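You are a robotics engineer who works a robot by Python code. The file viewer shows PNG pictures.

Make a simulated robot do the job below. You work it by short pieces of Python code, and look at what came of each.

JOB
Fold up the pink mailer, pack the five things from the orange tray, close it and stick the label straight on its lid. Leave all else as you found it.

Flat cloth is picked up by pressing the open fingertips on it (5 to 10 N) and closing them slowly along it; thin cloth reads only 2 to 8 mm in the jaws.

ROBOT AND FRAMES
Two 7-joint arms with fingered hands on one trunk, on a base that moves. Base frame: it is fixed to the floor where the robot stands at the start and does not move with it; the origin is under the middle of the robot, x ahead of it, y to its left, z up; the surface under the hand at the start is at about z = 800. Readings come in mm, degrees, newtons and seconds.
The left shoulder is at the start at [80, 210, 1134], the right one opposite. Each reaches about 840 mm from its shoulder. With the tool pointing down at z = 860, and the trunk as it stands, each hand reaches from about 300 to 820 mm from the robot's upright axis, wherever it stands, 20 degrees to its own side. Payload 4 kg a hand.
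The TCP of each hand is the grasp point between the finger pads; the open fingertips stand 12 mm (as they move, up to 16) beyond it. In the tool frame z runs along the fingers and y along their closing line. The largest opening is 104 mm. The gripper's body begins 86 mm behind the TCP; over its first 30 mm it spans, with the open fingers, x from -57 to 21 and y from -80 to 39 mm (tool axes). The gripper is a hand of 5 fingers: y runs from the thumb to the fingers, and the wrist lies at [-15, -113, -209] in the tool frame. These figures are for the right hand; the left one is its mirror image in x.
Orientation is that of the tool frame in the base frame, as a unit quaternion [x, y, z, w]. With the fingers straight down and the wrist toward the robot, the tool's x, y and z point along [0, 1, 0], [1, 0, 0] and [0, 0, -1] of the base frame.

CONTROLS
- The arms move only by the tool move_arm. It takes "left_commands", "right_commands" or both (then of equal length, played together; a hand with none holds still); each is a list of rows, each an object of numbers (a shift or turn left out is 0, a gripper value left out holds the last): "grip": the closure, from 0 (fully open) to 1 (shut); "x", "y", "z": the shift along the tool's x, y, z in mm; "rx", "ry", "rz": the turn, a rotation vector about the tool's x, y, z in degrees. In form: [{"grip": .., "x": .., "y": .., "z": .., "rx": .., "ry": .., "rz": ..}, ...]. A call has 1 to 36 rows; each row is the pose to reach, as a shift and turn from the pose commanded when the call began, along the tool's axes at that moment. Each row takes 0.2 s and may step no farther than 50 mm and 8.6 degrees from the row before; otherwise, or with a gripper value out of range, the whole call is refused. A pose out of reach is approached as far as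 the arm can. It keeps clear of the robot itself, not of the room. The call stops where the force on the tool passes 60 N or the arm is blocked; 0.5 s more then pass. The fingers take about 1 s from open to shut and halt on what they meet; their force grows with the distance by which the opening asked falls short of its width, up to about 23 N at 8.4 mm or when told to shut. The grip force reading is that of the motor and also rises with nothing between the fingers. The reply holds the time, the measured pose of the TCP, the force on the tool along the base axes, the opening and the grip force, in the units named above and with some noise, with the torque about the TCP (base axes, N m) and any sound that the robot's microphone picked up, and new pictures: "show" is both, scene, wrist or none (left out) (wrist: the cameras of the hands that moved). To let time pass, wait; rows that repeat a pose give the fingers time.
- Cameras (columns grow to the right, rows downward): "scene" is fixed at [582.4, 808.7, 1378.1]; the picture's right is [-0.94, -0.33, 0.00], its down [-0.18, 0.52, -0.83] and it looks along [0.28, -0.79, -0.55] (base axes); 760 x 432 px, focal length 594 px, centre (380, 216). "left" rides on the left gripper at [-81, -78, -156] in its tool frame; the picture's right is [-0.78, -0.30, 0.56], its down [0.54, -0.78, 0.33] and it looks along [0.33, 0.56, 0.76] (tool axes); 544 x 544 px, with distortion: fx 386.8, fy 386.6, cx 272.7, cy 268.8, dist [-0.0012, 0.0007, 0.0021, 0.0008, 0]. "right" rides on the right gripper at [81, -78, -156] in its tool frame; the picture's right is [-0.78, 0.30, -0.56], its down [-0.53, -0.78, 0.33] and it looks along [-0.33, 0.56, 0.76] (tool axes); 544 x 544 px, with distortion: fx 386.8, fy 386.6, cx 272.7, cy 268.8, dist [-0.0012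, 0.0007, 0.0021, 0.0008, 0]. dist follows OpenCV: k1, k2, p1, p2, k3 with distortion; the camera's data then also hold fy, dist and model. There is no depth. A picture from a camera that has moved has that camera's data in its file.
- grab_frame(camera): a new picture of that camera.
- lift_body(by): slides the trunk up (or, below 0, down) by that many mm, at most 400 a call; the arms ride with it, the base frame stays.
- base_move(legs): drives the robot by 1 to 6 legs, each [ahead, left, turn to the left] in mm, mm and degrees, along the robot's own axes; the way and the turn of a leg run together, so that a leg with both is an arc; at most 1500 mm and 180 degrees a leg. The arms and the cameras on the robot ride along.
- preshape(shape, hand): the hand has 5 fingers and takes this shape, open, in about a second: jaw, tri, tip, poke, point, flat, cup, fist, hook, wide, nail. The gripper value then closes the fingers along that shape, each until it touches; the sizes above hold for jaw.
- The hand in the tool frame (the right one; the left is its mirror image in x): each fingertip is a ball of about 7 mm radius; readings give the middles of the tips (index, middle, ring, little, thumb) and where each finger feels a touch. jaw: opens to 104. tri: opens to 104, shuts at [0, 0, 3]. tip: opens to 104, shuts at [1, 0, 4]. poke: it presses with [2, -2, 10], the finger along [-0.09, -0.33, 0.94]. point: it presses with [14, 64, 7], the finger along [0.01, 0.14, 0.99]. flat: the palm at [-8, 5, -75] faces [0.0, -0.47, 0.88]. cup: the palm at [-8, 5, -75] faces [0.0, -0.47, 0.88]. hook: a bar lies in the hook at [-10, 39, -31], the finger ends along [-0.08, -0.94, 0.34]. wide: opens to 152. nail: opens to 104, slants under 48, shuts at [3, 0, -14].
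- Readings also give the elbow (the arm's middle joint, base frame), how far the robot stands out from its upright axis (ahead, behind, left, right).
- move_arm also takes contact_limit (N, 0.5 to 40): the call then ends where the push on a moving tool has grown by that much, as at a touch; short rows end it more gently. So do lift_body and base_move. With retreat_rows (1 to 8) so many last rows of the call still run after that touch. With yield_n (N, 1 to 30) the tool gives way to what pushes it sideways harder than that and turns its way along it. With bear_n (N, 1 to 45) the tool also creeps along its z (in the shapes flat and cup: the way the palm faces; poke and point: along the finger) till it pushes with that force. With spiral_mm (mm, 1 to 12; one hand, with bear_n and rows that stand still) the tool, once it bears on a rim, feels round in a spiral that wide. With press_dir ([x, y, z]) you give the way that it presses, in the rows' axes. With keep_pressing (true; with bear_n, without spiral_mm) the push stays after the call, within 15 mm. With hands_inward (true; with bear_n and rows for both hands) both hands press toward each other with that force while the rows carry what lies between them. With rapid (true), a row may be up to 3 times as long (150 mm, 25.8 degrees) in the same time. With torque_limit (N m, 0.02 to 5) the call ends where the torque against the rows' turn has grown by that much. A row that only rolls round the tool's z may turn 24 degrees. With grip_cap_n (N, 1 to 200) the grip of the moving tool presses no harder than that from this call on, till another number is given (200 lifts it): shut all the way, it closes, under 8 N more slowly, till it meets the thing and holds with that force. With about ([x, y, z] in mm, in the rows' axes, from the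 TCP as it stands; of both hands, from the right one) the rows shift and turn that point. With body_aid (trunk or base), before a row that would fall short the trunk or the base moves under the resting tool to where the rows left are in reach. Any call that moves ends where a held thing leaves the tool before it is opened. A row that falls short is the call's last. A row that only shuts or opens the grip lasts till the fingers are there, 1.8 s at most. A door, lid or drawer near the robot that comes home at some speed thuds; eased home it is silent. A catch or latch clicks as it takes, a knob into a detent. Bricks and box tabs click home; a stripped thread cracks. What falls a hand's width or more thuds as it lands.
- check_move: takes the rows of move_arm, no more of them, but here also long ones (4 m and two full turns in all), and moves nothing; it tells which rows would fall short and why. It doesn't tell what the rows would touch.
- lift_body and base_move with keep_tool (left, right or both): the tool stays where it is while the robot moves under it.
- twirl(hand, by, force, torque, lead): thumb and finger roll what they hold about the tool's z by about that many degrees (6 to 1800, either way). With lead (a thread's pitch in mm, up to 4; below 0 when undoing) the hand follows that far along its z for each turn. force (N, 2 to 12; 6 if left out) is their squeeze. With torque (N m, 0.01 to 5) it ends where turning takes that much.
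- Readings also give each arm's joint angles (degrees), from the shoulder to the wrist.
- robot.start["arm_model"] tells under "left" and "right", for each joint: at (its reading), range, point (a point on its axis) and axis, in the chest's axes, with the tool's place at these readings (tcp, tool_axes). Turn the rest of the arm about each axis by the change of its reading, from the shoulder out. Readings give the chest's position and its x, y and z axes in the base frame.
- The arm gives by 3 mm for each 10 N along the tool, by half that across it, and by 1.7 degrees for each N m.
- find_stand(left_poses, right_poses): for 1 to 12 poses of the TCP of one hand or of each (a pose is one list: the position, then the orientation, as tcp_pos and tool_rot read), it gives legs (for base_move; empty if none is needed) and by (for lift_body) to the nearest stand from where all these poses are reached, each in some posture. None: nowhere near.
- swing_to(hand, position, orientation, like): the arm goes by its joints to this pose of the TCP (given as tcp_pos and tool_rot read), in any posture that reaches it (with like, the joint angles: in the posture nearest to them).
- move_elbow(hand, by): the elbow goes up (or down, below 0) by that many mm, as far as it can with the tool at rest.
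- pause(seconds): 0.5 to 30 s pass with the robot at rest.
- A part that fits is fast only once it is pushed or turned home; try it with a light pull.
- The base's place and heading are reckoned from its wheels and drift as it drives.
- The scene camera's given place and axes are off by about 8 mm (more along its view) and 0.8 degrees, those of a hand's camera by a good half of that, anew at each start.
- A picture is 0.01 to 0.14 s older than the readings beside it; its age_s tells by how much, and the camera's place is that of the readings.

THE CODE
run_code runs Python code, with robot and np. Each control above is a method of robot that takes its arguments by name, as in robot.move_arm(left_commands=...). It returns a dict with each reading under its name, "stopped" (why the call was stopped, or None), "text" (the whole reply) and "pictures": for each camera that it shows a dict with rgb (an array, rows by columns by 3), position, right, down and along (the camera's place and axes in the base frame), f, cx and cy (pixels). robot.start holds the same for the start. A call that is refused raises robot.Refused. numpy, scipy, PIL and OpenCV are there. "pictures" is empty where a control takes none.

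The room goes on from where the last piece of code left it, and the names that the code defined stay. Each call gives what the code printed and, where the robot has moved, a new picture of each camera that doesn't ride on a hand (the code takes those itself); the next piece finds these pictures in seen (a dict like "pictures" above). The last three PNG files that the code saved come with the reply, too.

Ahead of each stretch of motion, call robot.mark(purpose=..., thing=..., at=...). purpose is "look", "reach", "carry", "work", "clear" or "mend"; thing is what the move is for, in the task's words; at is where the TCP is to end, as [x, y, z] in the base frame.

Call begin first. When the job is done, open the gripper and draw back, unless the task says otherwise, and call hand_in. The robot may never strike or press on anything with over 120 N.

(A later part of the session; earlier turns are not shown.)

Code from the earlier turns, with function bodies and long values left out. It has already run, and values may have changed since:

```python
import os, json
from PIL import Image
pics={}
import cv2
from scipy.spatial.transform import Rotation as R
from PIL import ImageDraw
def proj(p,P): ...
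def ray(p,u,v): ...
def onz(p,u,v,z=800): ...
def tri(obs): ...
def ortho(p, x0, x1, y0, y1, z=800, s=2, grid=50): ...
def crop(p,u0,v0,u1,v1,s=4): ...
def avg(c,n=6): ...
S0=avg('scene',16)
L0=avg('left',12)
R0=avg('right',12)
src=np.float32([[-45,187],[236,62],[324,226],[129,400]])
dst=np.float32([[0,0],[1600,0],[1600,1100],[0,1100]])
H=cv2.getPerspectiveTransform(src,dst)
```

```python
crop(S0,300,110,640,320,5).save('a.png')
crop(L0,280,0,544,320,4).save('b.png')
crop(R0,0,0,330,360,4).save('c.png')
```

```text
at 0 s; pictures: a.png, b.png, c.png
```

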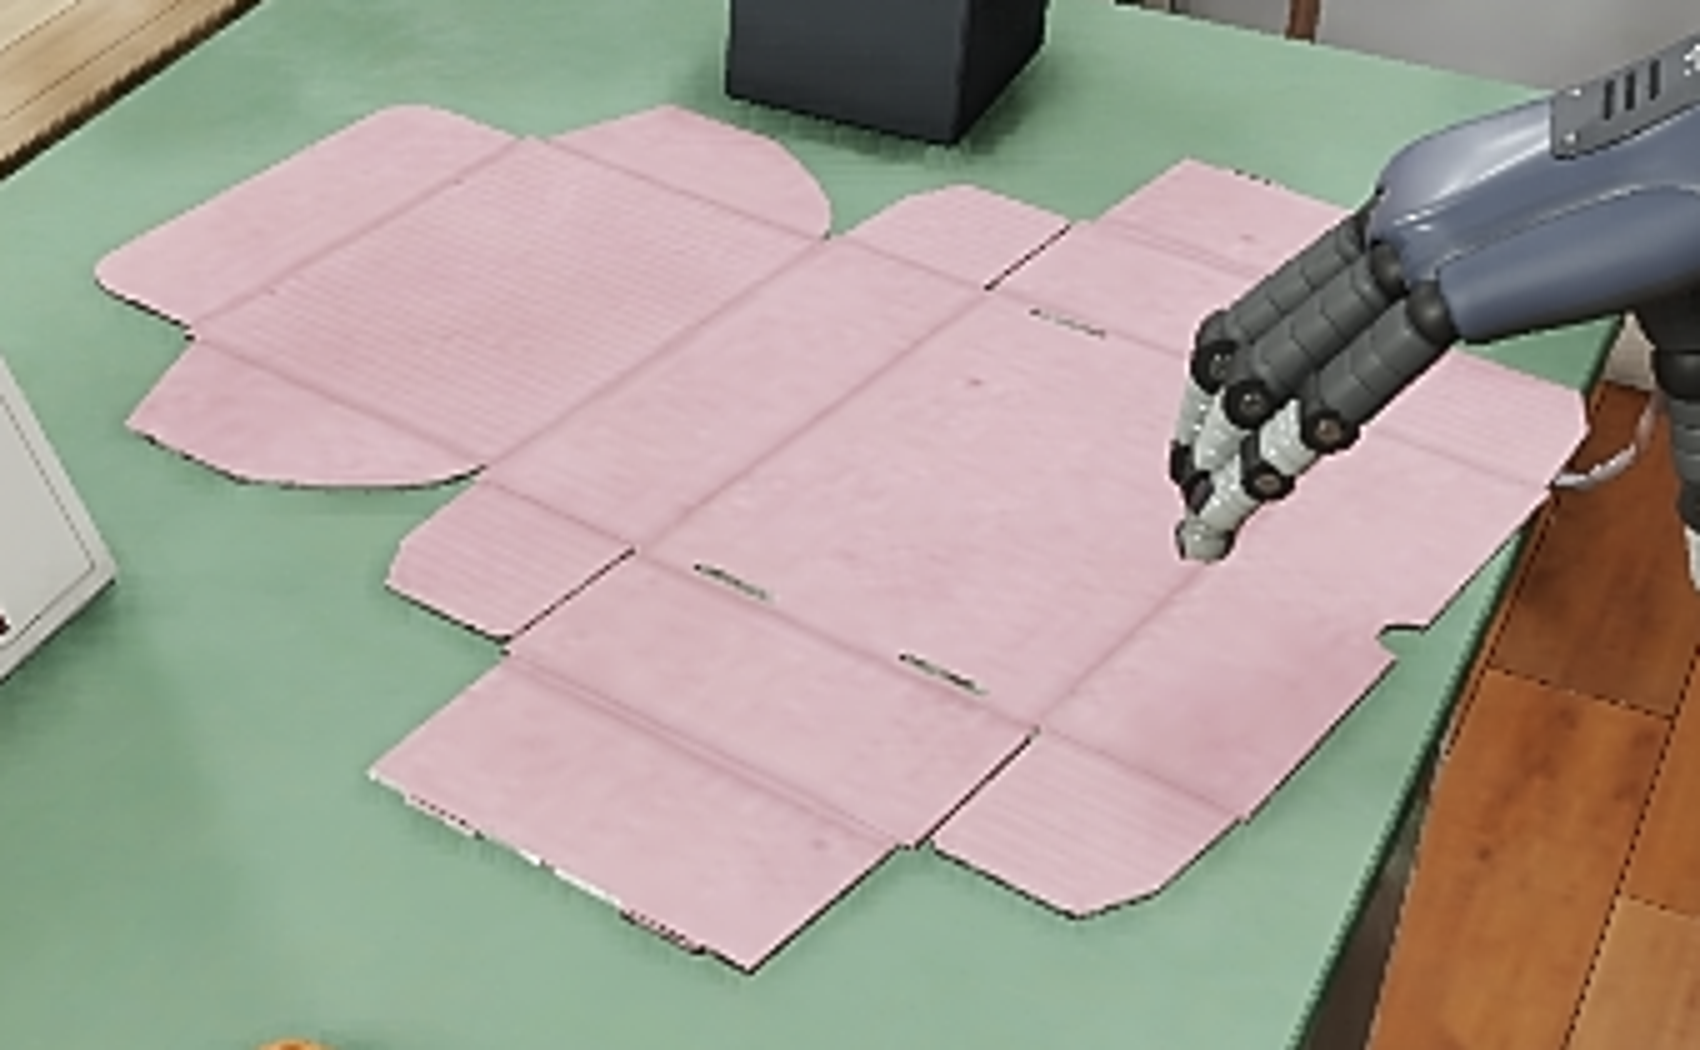

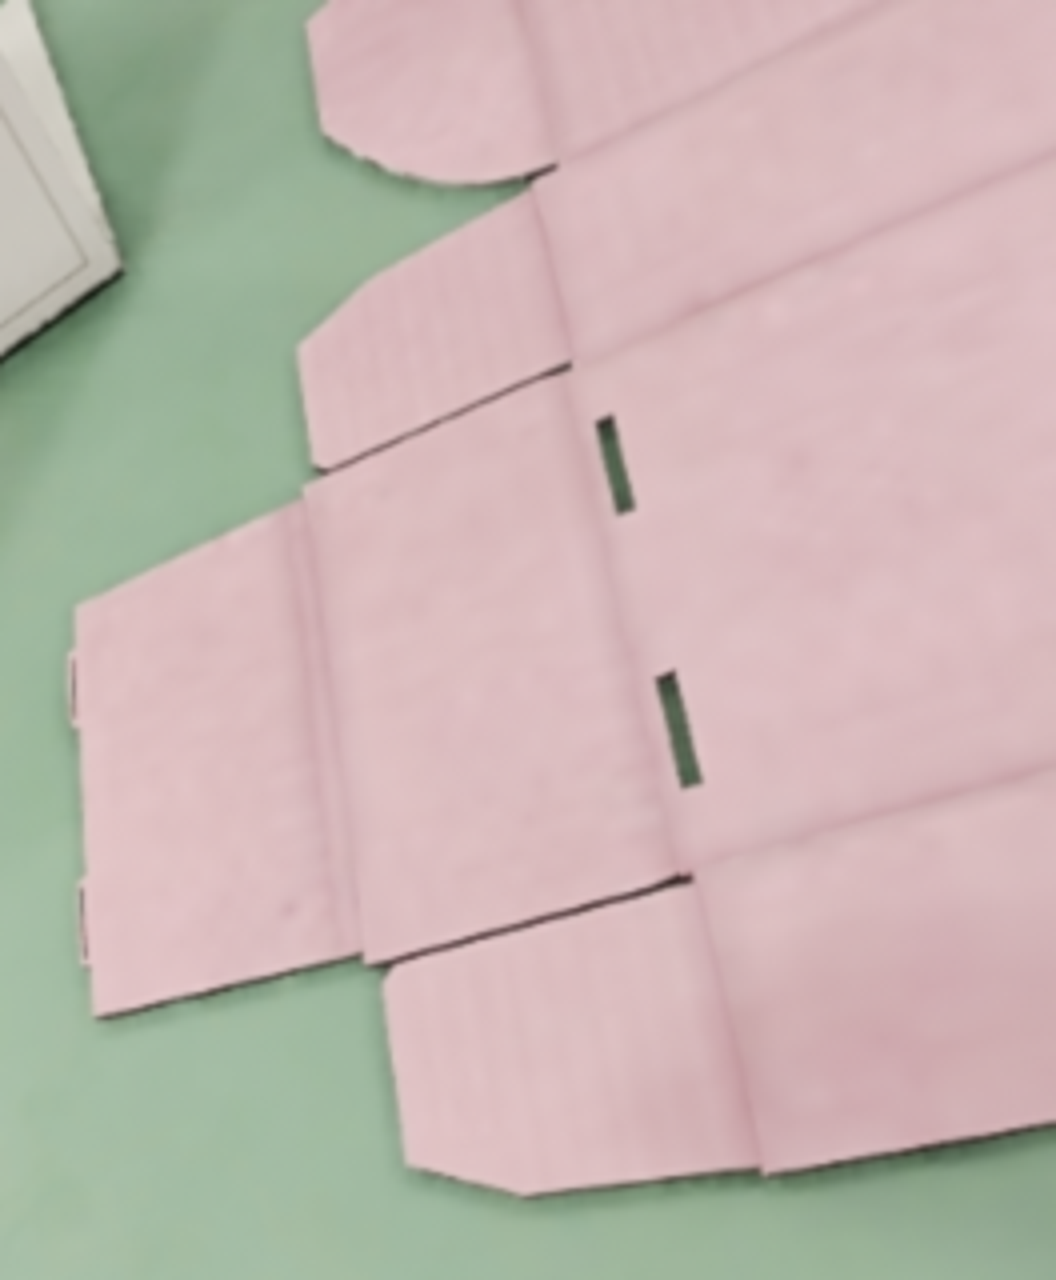

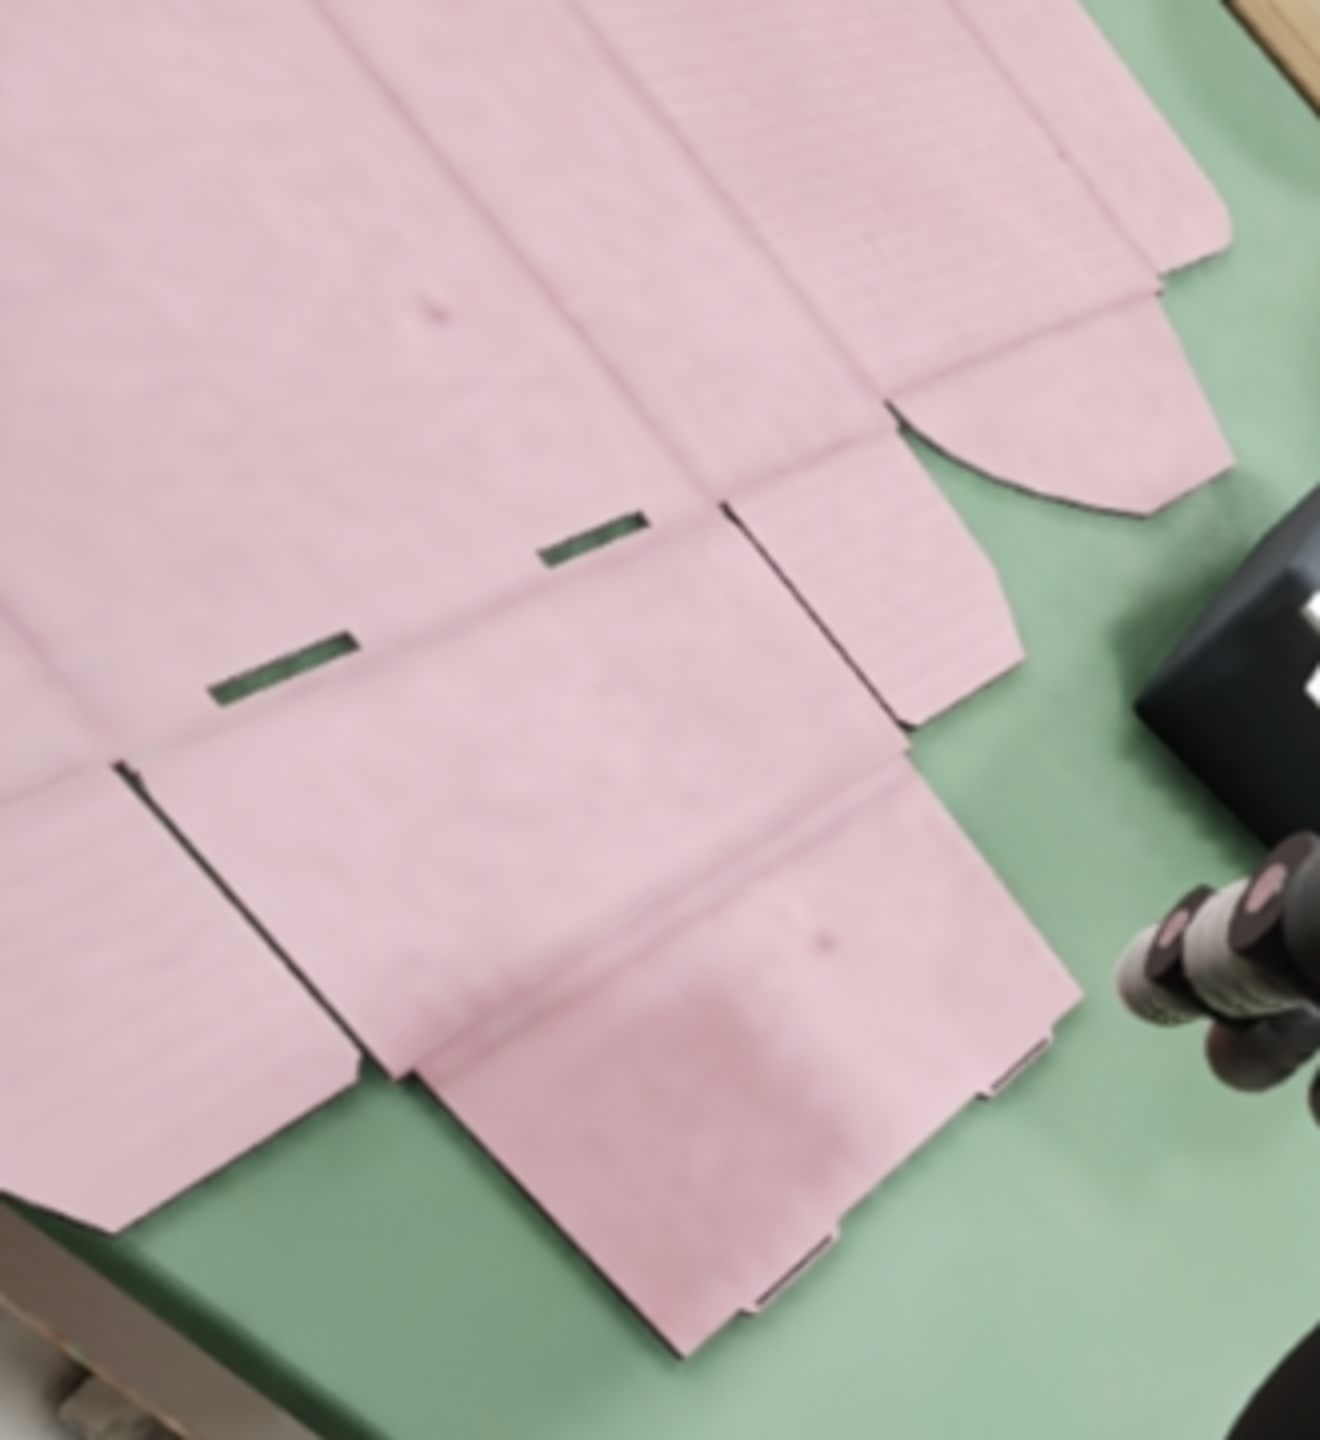

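```python
from scipy.optimize import least_squares
def cc(x,y,u0,v0,s): return (u0+x/s-0.5, v0+y/s-0.5)
obsS={'baseLF':(1037,730),'baseLB':(634,550),'baseRB':(988,290),'outLF':(917,849),'outLB':(503,653),'innLF':(750,968),'innLB':(368,773),'outRB':(1078,222),'innRB':(1188,158),
'e1LF':(1080,915),'e2LF':(1158,891),'e0LF':(1245,822),'e1RF':(1580,393),'e2RF':(1587,432),'e0RF':(1553,487),'e1LB':(386,584),'e2LB':(402,540),'e0LB':(478,478),'e1RB':(968,184),'e2RB':(935,188),'e0RB':(840,238),
'lid0L':(487,466),'lid0R':(828,238),'lid1L':(190,337),'lid1R':(535,137),'d1L':(125,426),'d2L':(243,480),'d1R':(672,105),'d2R':(775,142),
's1LF':(985,692),'s0LF':(900,657),'s0LB':(773,600),'s1LB':(695,568),'s1RB':(1032,312),'s0RB':(1105,335)}
obsL={'baseLF':(692,878),'baseLB':(571,365),'outLF':(365,965),'outLB':(303,490),'innLF':(94,1016),'innLB':(75,606),'e1LF':(406,1164),'e2LF':(524,1194),'e0LF':(762,1172),'e1LB':(296,346),'e2LB':(373,278),'e0LB':(532,181),'lid0L':(556,165),'d1L':(306,20),'d2L':(322,132),'s0LF':(666,675),'s1LF':(692,787),'s1LB':(605,417),'s0LB':(627,513)}
obsR={'baseRF':(116,763),'baseRB':(722,503),'outRF':(394,1080),'outRB':(912,745),'innRF':(683,1358),'innRB':(1085,995),'e1RF':(115,1232),'e1RB':(1025,658),'e2RB':(997,568),'e0RB':(897,428),'lid0R':(888,400),'lid1R':(1165,288),'d1R':(1237,463),'d2R':(1146,516),'s1RF':(214,698),'s0RF':(354,640),'s0RB':(543,560),'s1RB':(646,518)}
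O=[('S',k,cc(*v,300,110,5)) for k,v in obsS.items()]+[('L',k,cc(*v,280,0,4)) for k,v in obsL.items()]+[('R',k,cc(*v,0,0,4)) for k,v in obsR.items()]
G0=dict(hw=120,hd=80,hb=117,Ho=73,ou=79,Hi=80,iu=75,Hf=72,Hb=73,e1v=75,e1h=50,e2v=50,e2h=69,e0h=70,lw=111,ll=155,d1u=130,d1v=65,d2u=70,d2v=65,s0=26,s1=57,sv=112)
A0=dict(F=0,B=0,Lo=0,Ro=0,Li=0,Ri=0,eLF=0,eRF=0,eLB=0,eRB=0,lid=0,dL=0,dR=0)
def Tm(rv=(0,0,0),t=(0,0,0)):
    T=np.eye(4); T[:3,:3]=R.from_rotvec(np.radians(rv)).as_matrix(); T[:3,3]=t; return T
def ap(T,p): return np.asarray(p,float)@T[:3,:3].T+T[:3,3]
def pts_model(g,a):
    P={}
    for sn,s in (('L',1),('R',-1)):
        To=Tm((s*a[sn+'o'],0,0),(0,s*g['hw'],0)); Ti=To@Tm((s*a[sn+'i'],0,0),(0,s*(g['Ho']+3),0))
        for fn,f in (('F',-1),('B',1)):
            k=sn+fn
            P['base'+k]=np.array([f*g['hd'],s*g['hb'],0])
            P['s0'+k]=np.array([f*g['s0'],s*g['sv'],0]); P['s1'+k]=np.array([f*g['s1'],s*g['sv'],0])
            P['out'+k]=ap(To,[f*g['ou'],s*g['Ho'],0]); P['inn'+k]=ap(Ti,[f*g['iu'],s*(g['Hi']-3),0])
            Tw=Tm((0,-f*a[fn],0),(f*g['hd'],0,0)); Te=Tw@Tm((s*a['e'+k],0,0),(0,s*g['hb'],0))
            P['e0'+k]=ap(Te,[f*g['e0h'],0,0]); P['e1'+k]=ap(Te,[f*g['e1h'],s*g['e1v'],0]); P['e2'+k]=ap(Te,[f*g['e2h'],s*g['e2v'],0])
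        Tl=Tm((0,-a['B'],0),(g['hd'],0,0))@Tm((0,-a['lid'],0),(g['Hb'],0,0)); Td=Tl@Tm((s*a['d'+sn],0,0),(0,s*g['lw'],0))
        P['lid0'+sn]=ap(Tl,[0,s*g['lw'],0]); P['lid1'+sn]=ap(Tl,[g['ll'],s*g['lw'],0])
        P['d1'+sn]=ap(Td,[g['d1u'],s*g['d1v'],0]); P['d2'+sn]=ap(Td,[g['d2u'],s*g['d2v'],0])
    return P
def adj(p,c):
    q=dict(p); M=np.stack([p['right'],p['down'],p['along']],1)
    M2=M@R.from_rotvec(np.radians(c[3:6])).as_matrix()
    q['position']=p['position']+M@np.asarray(c[:3]); q['right'],q['down'],q['along']=M2.T; return q
gk=list(G0);ak=list(A0)
def unpack(x):
    g=dict(zip(gk,x[:len(gk)])); a=dict(zip(ak,x[len(gk):len(gk)+len(ak)])); r=x[len(gk)+len(ak):]
    return g,a,r[:4],{'S':r[4:10],'L':r[10:16],'R':r[16:22]}
def res(x):
    g,a,b,c=unpack(x); P=pts_model(g,a); T=Tm((0,0,b[3]),b[:3])
    cams={'S':adj(S0,c['S']),'L':adj(L0,c['L']),'R':adj(R0,c['R'])}
    e=[(proj(cams[n],ap(T,P[k]))-uv)/0.5 for n,k,uv in O]
    pr=[c['S']/np.array([6,6,12,.6,.6,.6]),c['L']/np.array([3,3,4,.35,.35,.35]),c['R']/np.array([3,3,4,.35,.35,.35]),np.array(list(a.values()))/10,[(b[2]-802)/15,(g['Hf']-72),(g['hw']-g['hb']-3)/1,(g['Hb']-73)/5]]
    return np.concatenate(e+pr)
x0=np.array(list(G0.values())+list(A0.values())+[671,-88,802,-19.5]+[0]*18,float)
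sol=least_squares(res,x0,loss='soft_l1')
g,a,b,c=unpack(sol.x)
sd=np.sqrt(np.diag(np.linalg.pinv(sol.jac.T@sol.jac))); gs,as_,bs,cs=unpack(sd)
print({k:round(v,1) for k,v in g.items()}); print({k:(round(v,1),round(as_[k],1)) for k,v in a.items()}); print(b.round(1),bs.round(1)); print({k:v.round(2) for k,v in c.items()})
r=res(sol.x)[:2*len(O)].reshape(-1,2)*.5; print('rms',np.sqrt((r**2).mean())); print([(O[i][:2],r[i].round(1)) for i in np.argsort(-np.abs(r).max(1))[:6]])
P=pts_model(g,a); print({k:round(v[2],1) for k,v in P.items() if abs(v[2])>0})
```

```text
{'hw': np.float64(121.0), 'hd': np.float64(78.9), 'hb': np.float64(118.0), 'Ho': np.float64(72.4), 'ou': np.float64(78.2), 'Hi': np.float64(76.2), 'iu': np.float64(71.1), 'Hf': np.float64(72.0), 'Hb': np.float64(71.0), 'e1v': np.float64(71.6), 'e1h': np.float64(52.0), 'e2v': np.float64(46.9), 'e2h': np.float64(64.4), 'e0h': np.float64(69.1), 'lw': np.float64(110.3), 'll': np.float64(146.2), 'd1u': np.float64(119.6), 'd1v': np.float64(62.1), 'd2u': np.float64(63.3), 'd2v': np.float64(62.1), 's0': np.float64(25.0), 's1': np.float64(56.5), 'sv': np.float64(113.8)}
{'F': (np.float64(-1.0), np.float64(1.0)), 'B': (np.float64(1.0), np.float64(0.6)), 'Lo': (np.float64(-0.4), np.float64(0.6)), 'Ro': (np.float64(-0.4), np.float64(0.6)), 'Li': (np.float64(1.2), np.float64(1.0)), 'Ri': (np.float64(1.0), np.float64(1.2)), 'eLF': (np.float64(0.7), np.float64(0.9)), 'eRF': (np.float64(-0.5), np.float64(1.0)), 'eLB': (np.float64(0.3), np.float64(0.7)), 'eRB': (np.float64(0.1), np.float64(0.7)), 'lid': (np.float64(-0.8), np.float64(0.7)), 'dL': (np.float64(0.4), np.float64(1.0)), 'dR': (np.float64(-0.6), np.float64(0.9))}
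[667.4 -90.4 806.  -20.5] [4.1 3.  4.7 0.2]
{'S': array([ 2.47,  1.97, -4.72, -0.27,  0.03,  0.43]), 'L': array([-1.46, -2.19, -3.71,  0.23,  0.13,  0.09]), 'R': array([-1.78,  0.91,  4.37,  0.02, -0.08, -0.23])}
rms 0.538068308036282
[(('S', 'e2RB'), array([-4.9,  1.5])), (('S', 'baseLF'), array([ 1.2, -0.4])), (('S', 'outRB'), array([ 1.1, -0.4])), (('R', 'e0RB'), array([ 0.9, -0.6])), (('S', 'd2R'), array([0.9, 0.1])), (('S', 'e0RB'), array([-0.1, -0.9]))]
{'outLF': np.float64(-0.4), 'innLF': np.float64(0.7), 'e0LF': np.float64(-1.2), 'e1LF': np.float64(-0.1), 'e2LF': np.float64(-0.6), 'outLB': np.float64(-0.4), 'innLB': np.float64(0.7), 'e0LB': np.float64(1.2), 'e1LB': np.float64(1.3), 'e2LB': np.float64(1.4), 'lid0L': np.float64(1.2), 'lid1L': np.float64(1.6), 'd1L': np.float64(2.0), 'd2L': np.float64(1.9), 'outRF': np.float64(-0.5), 'innRF': np.float64(0.3), 'e0RF': np.float64(-1.2), 'e1RF': np.float64(-1.5), 'e2RF': np.float64(-1.5), 'outRB': np.float64(-0.5), 'innRB': np.float64(0.3), 'e0RB': np.float64(1.2), 'e1RB': np.float64(1.0), 'e2RB': np.float64(1.2), 'lid0R': np.float64(1.2), 'lid1R': np.float64(1.6), 'd1R': np.float64(0.9), 'd2R': np.float64(0.8)}
at 0 s; pictures: none, as the robot has not moved
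```

```python
GEO=dict(g); CAL={k:v.copy() for k,v in c.items()}; BOX0=b.copy()
AM=robot.start['arm_model']
def fk(h,q,full=False):
    m=AM[h]; T=np.eye(4); pts=[]
    for i in range(7):
        ax=np.array(m['axis'][i]); p=np.array(m['point'][i])
        pts.append(ap(T,p))
        Ri=R.from_rotvec(ax/np.linalg.norm(ax)*np.radians(q[i]-m['at'][i])).as_matrix()
        Ti=np.eye(4); Ti[:3,:3]=Ri; Ti[:3,3]=p-Ri@p; T=T@Ti
    T0=np.eye(4); T0[:3,:3]=R.from_matrix(np.array(m['tool_axes']).T).as_matrix(); T0[:3,3]=m['tcp']
    return (T@T0,np.array(pts)) if full else T@T0
def ik(h,Tc,q0=None,w=0.02):
    m=AM[h]; lo,hi=np.array(m['range']).T; q0=np.array(m['at']) if q0 is None else np.array(q0)
    def f(q):
        T=fk(h,q); return np.concatenate([T[:3,3]-Tc[:3,3],np.degrees(R.from_matrix(T[:3,:3]@Tc[:3,:3].T).as_rotvec())*3,w*(q-q0),0.3*((q-(lo+hi)/2)/((hi-lo)/2))**5])
    s=least_squares(f,np.clip(q0,lo+1.1,hi-1.1),bounds=(lo+1,hi-1))
    return s.x,np.linalg.norm(s.fun[:6])
RD=np.array([[0,1,0],[1,0,0],[0,0,-1.]]).T
def ori(yaw=0,pitch=0,roll=0):
    # yaw about up; pitch>0 tips the fingers' direction forward (toward tool y); roll about the level forward axis (>0: fingers swing to the left)
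    return R.from_euler('z',yaw,degrees=True).as_matrix()@R.from_euler('x',roll,degrees=True).as_matrix()@R.from_euler('y',-pitch,degrees=True).as_matrix()@RD
def pose(p,Rm):
    T=np.eye(4); T[:3,:3]=Rm; T[:3,3]=p; return T
tests=[('front',(-130,-50,10),ori(0)),('front20',(-130,-50,10),ori(20,20)),('side',(0,-260,10),ori(90)),('side2',(0,-120,40),ori(90)),('side3',(0,-80,100),ori(90,-20)),('hold',(0,-50,10),ori(70)),('dust',(200,-160,10),ori(45)),('shake',(79,-170,170),ori(60,70,-90)),('shake2',(79,-170,170),ori(30,45,0)),('label',(230,-280,90),ori(11,80)),('lab2',(-60,-20,90),ori(0,80)),('tray',(-150,-650,30),ori(-30))]
for D,dz in [(530,0),(530,80),(530,150),(570,80)]:
    print(D,dz)
    for n,p,Rm in tests:
        T=pose(np.array(p)+[D,0,803-1133-dz],Rm); q,e=ik('right',T); _,pt=fk('right',q,True)
        print('  ',n,q.round(0),round(e,1),'elbow',(pt[3]-[D,0,803-1133-dz]).round(0))
```

```text
530 0
   front [-15.   8. -21. 117. -18. -94.  30.] 0.0 elbow [-427. -211.   31.]
   front20 [ -4. -15. -20. 125.  -7. -53.   1.] 0.0 elbow [-549. -223.   46.]
   side [  20.   49.   -1.   57.   39. -114.  -95.] 0.0 elbow [-253. -281.  118.]
   side2 [   3.   46.   -0.   68.   40. -111.  -77.] 0.0 elbow [-250. -220.  109.]
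   side3 [   1.   59.  -23.   67.   40. -114.  -58.] 0.0 elbow [-205. -221.  161.]
   hold [ -5.  37.  -3.  77.  34. -94. -54.] 0.0 elbow [-288. -197.   79.]
   dust [  3.  75.  12.   9.  20. -62. -60.] 0.1 elbow [-169. -221.  234.]
   shake [   8.   46.   28.   59.   73. -109. -168.] 0.0 elbow [-250. -229.  110.]
   shake2 [  4.  27.  13.  98.  51. -63. -46.] 0.0 elbow [-334. -213.   54.]
   label [ 22.  45. -23.  26.  -7.  52.  26.] 0.1 elbow [-272. -290.  104.]
   lab2 [ 27. -17. -55.  90.  24.  47. -42.] 0.1 elbow [-547. -180.   46.]
   tray [ 51.  42.  20.  75.   9. -86. -38.] 0.0 elbow [-330. -352.   96.]
530 80
   front [-12.  -1. -23. 108. -21. -76.  33.] 0.0 elbow [-475. -222.  111.]
   front20 [  2. -21. -21. 112.  -4. -35.  -4.] 0.0 elbow [-578. -212.  137.]
   side [  18.   45.    3.   48.   34. -104. -105.] 0.0 elbow [-265. -270.  184.]
   side2 [   3.   40.    0.   61.   38. -101.  -85.] 0.0 elbow [-274. -219.  169.]
   side3 [  -5.   49.  -11.   65.   26. -108.  -67.] 0.0 elbow [-241. -194.  198.]
   hold [ -5.  31.  -3.  69.  34. -83. -62.] 0.0 elbow [-313. -199.  144.]
   dust [  3.  70.  15.   3.  21. -50. -66.] 11.0 elbow [-178. -220.  289.]
   shake [  24.   38.   -4.   56.   90.  -96. -171.] 19.9 elbow [-298. -279.  163.]
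   shake2 [  4.  19.  13.  91.  60. -54. -59.] 0.0 elbow [-374. -211.  120.]
   label [ 15.  50. -15.   3.  -9.  65.  21.] 15.7 elbow [-246. -272.  202.]
   lab2 [ -0.  -6. -40.  71.  37.  64. -43.] 0.1 elbow [-499. -223.  114.]
   tray [ 51.  36.  21.  68.  11. -74. -42.] 0.0 elbow [-345. -331.  158.]
530 150
   front [ -9.  -5. -23.  98. -23. -62.  37.] 0.0 elbow [-495. -225.  183.]
   front20 [  7. -22. -22.  98.   2. -22. -12.] 0.0 elbow [-580. -203.  208.]
   side [  18.   45.    5.   35.   30.  -94. -113.] 0.0 elbow [-264. -267.  254.]
   side2 [  2.  38.   1.  52.  36. -92. -93.] 0.0 elbow [-285. -216.  232.]
   side3 [ -6.  43. -11.  60.  24. -98. -71.] 0.0 elbow [-262. -195.  249.]
   hold [ -6.  29.  -1.  58.  35. -73. -69.] 0.0 elbow [-323. -197.  210.]
   dust [  3.  63.  16.   3.  24. -40. -72.] 29.0 elbow [-194. -216.  327.]
   shake [  28.   35.  -13.   55.   90.  -90. -171.] 45.0 elbow [-318. -286.  223.]
   shake2 [  2.  15.  15.  81.  70. -49. -75.] 0.0 elbow [-393. -207.  186.]
   label [ 15.  46. -16.   3.  -7.  60.  18.] 45.3 elbow [-258. -266.  259.]
   lab2 [-24.   2. -24.  51.  43.  78. -37.] 0.1 elbow [-456. -220.  180.]
   tray [ 52.  33.  22.  58.  14. -63. -47.] 0.0 elbow [-354. -323.  220.]
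570 80
   front [-12.   6. -19. 102. -17. -76.  31.] 0.0 elbow [-481. -214.  110.]
   front20 [ -0. -12. -19. 107.  -1. -38.  -3.] 0.0 elbow [-575. -216.  121.]
   side [  16.   55.    6.   31.   30.  -98. -108.] 0.0 elbow [-268. -272.  221.]
   side2 [  1.  49.   3.  47.  35. -97. -89.] 0.0 elbow [-281. -214.  198.]
   side3 [  -7.   56.   -8.   52.   24. -103.  -72.] 0.0 elbow [-257. -184.  227.]
   hold [ -6.  39.   1.  57.  33. -80. -65.] 0.0 elbow [-319. -191.  166.]
   dust [  2.  70.  14.   3.  22. -43. -67.] 36.6 elbow [-218. -216.  289.]
   shake [  23.   44.   -6.   48.   90.  -91. -171.] 29.6 elbow [-313. -287.  182.]
   shake2 [  1.  26.  17.  82.  59. -54. -63.] 0.0 elbow [-378. -206.  133.]
   label [ 14.  53. -15.   3.  -8.  56.  20.] 36.1 elbow [-273. -268.  214.]
   lab2 [-18.   1. -23.  67.  41.  63. -43.] 0.1 elbow [-502. -221.  110.]
   tray [ 49.  40.  19.  62.  10. -70. -38.] 0.0 elbow [-371. -338.  167.]
at 0 s; pictures: none, as the robot has not moved
```

```python
def hcat(ims):
    W=sum(i.width for i in ims); H=max(i.height for i in ims); o=Image.new('RGB',(W,H)); x=0
    for i in ims: o.paste(i,(x,0)); x+=i.width
    return o
def vcat(ims):
    W=max(i.width for i in ims); H=sum(i.height for i in ims); o=Image.new('RGB',(W,H)); y=0
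    for i in ims: o.paste(i,(0,y)); y+=i.height
    return o
def gam(im,g=0.6): return Image.fromarray((255*(np.asarray(im)/255.)**g).astype(np.uint8))
gam(hcat([crop(L0,270,420,360,520,7),crop(R0,190,420,280,520,7)])).save('a.png')
gam(crop(S0,520,0,760,250,5),0.8).save('b.png')
```

```text
at 0 s; pictures: a.png, b.png
```

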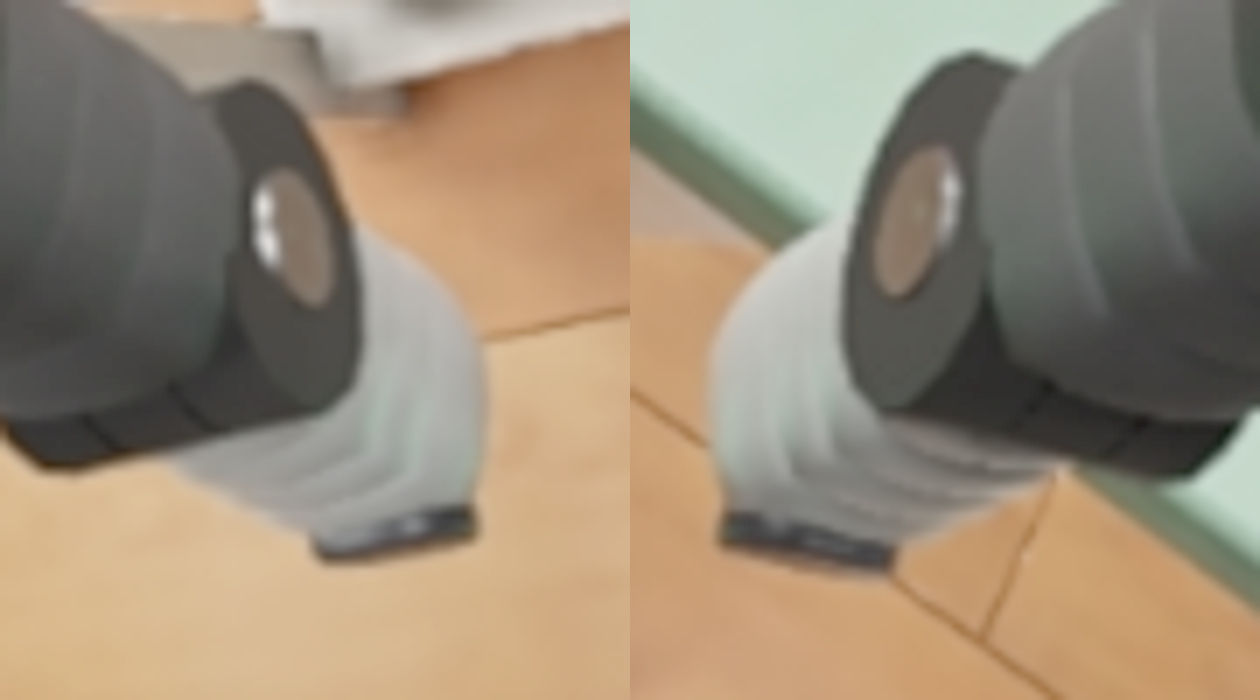

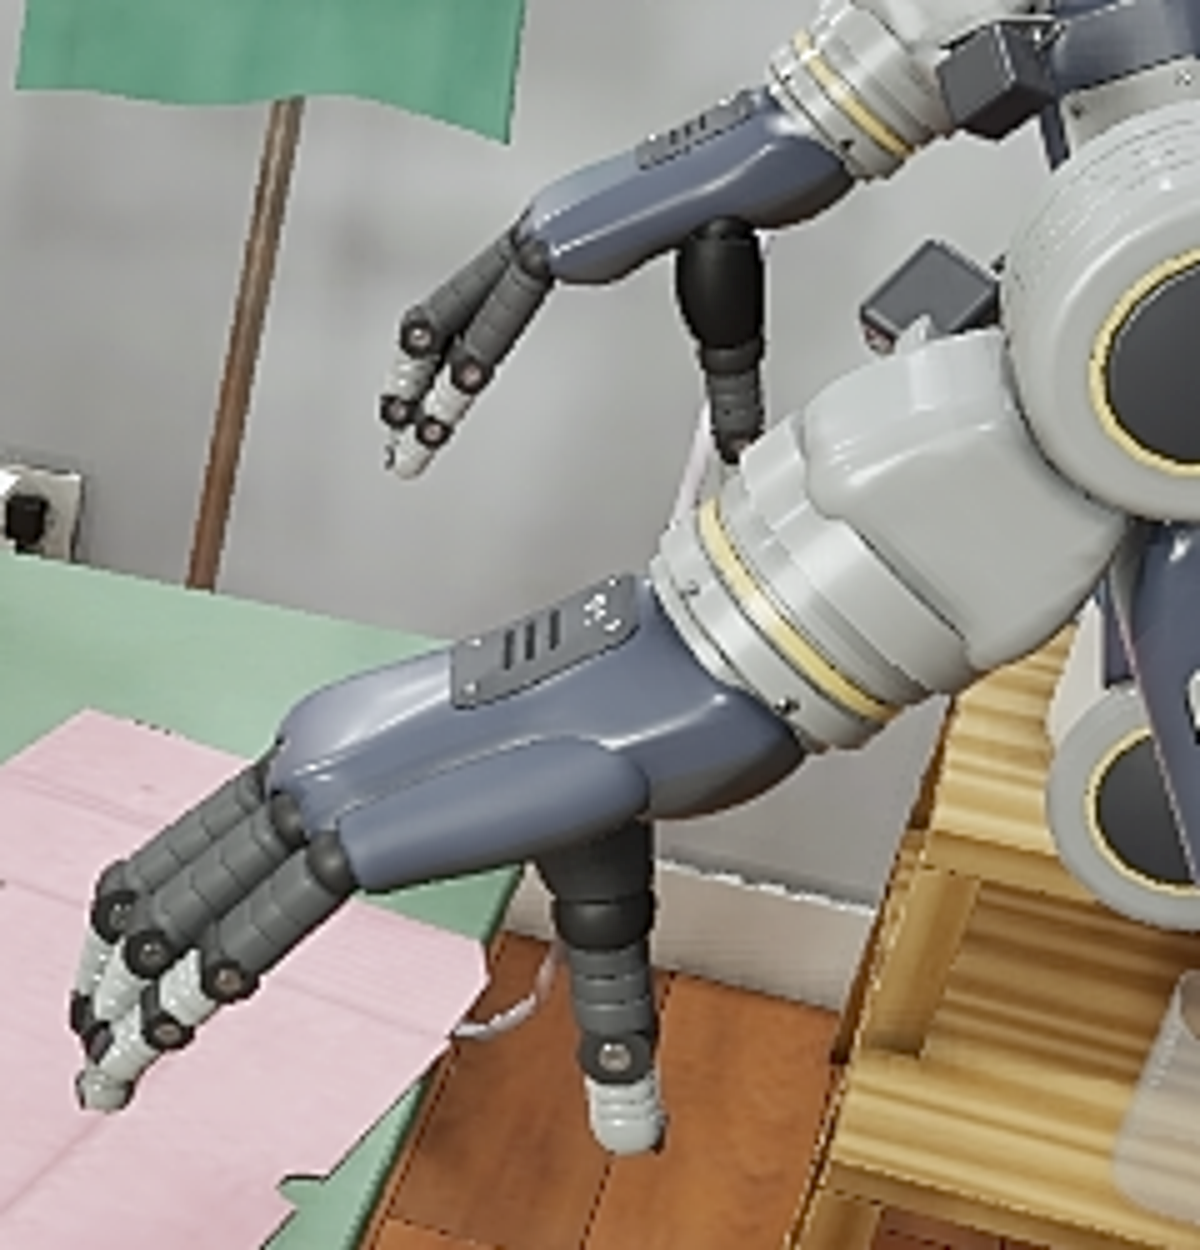

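```python
ST={}
def rd(r,short=True):
    for k,v in r.items():
        if k not in('text','pictures'): ST[k]=v
    return r
rd(robot.start)
robot.mark(purpose='reach',thing='pink mailer',at=[740,55,980])
r=rd(robot.base_move(legs=[[165,120,-20.5]]))
print(r['text'])
S1=avg('scene');L1=avg('left');R1=avg('right')
hcat([crop(L1,0,0,544,544,1).resize((816,816),Image.BICUBIC),crop(R1,0,0,544,544,1).resize((816,816),Image.BICUBIC)]).save('a.png')
```

```text
time: 2.2
left_tcp_pos: [738.5, 49.8, 979.3]
left_tool_rot: [0.825, 0.566, -0.001, 0.0]
left_force: [-0.3, -0.3, -0.6]
left_ft_torque: [0.0, -0.01, 0.01]
left_finger_gap: 103.8
left_grasp_force: 0.2
left_shape: jaw
left_fingertips: [[-6.2, 57.9, 3.1], [11.2, 59.3, 3.8], [27.6, 60.1, -0.5], [42.7, 57.4, -20.0], [0.1, -59.3, 1.2]]
left_joint angles: [-4.1, 48.1, -1.2, 102.8, -2.4, -114.0, 3.5]
left_elbow: [520.4, 165.4, 918.8]
right_tcp_pos: [509.4, -392.7, 952.2]
right_tool_rot: [0.824, 0.567, -0.001, -0.001]
right_force: [-0.5, 0.0, 0.3]
right_ft_torque: [-0.02, 0.01, -0.02]
right_finger_gap: 103.5
right_grasp_force: 0.0
right_shape: jaw
right_fingertips: [[6.5, 58.0, 3.8], [-11.3, 59.1, 4.2], [-28.0, 59.3, 0.4], [-43.3, 57.1, -19.0], [0.4, -58.7, 2.2]]
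right_joint angles: [18.8, 40.9, 8.2, 109.1, 11.5, -115.5, -18.4]
right_elbow: [323.2, -249.7, 894.9]
trunk travel left (down, up): [-509.0, 331.0]
robot x, y, heading: [181.5, 86.0, -20.9]
stands out: [609.0, 270.0, 278.0, 393.0]
chest position: [184.7, 86.2, 1134.9]
chest axes: [[0.9332, -0.3592, -0.0025], [0.3592, 0.9332, 0.0005], [0.0022, -0.0014, 1.0]]
at 2 s; pictures: scene, a.png
```

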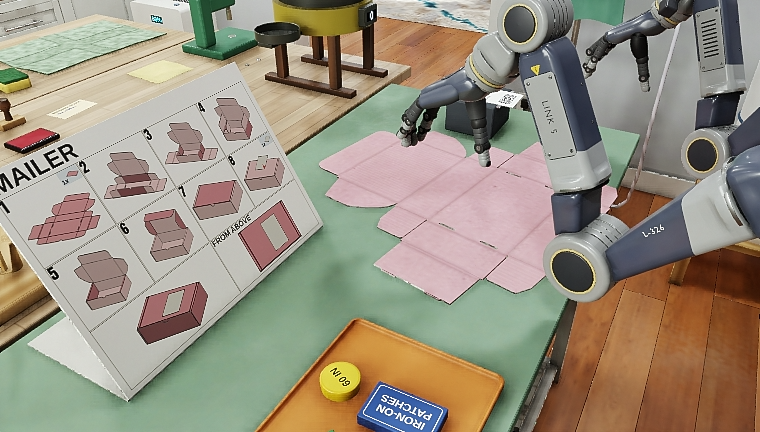

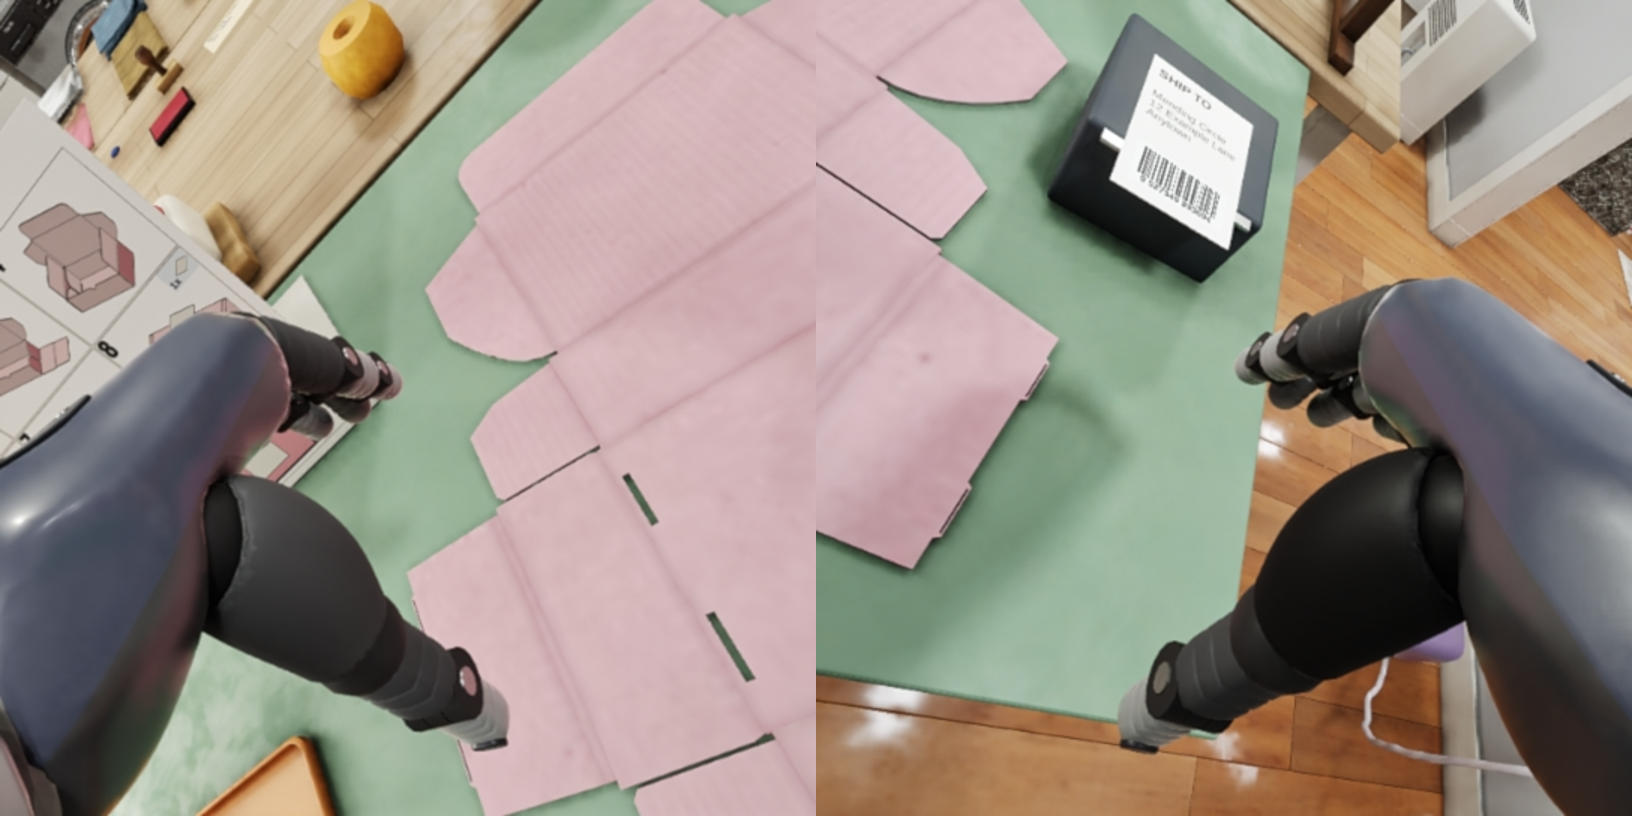

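```python
L1=avg('left',10);R1=avg('right',10);S1=avg('scene',10)
crop(L1,250,0,544,300,4).save('a.png'); crop(L1,250,280,544,544,4).save('b.png'); crop(R1,0,0,330,400,4).save('c.png')
```

```text
at 2 s; pictures: a.png, b.png, c.png
```

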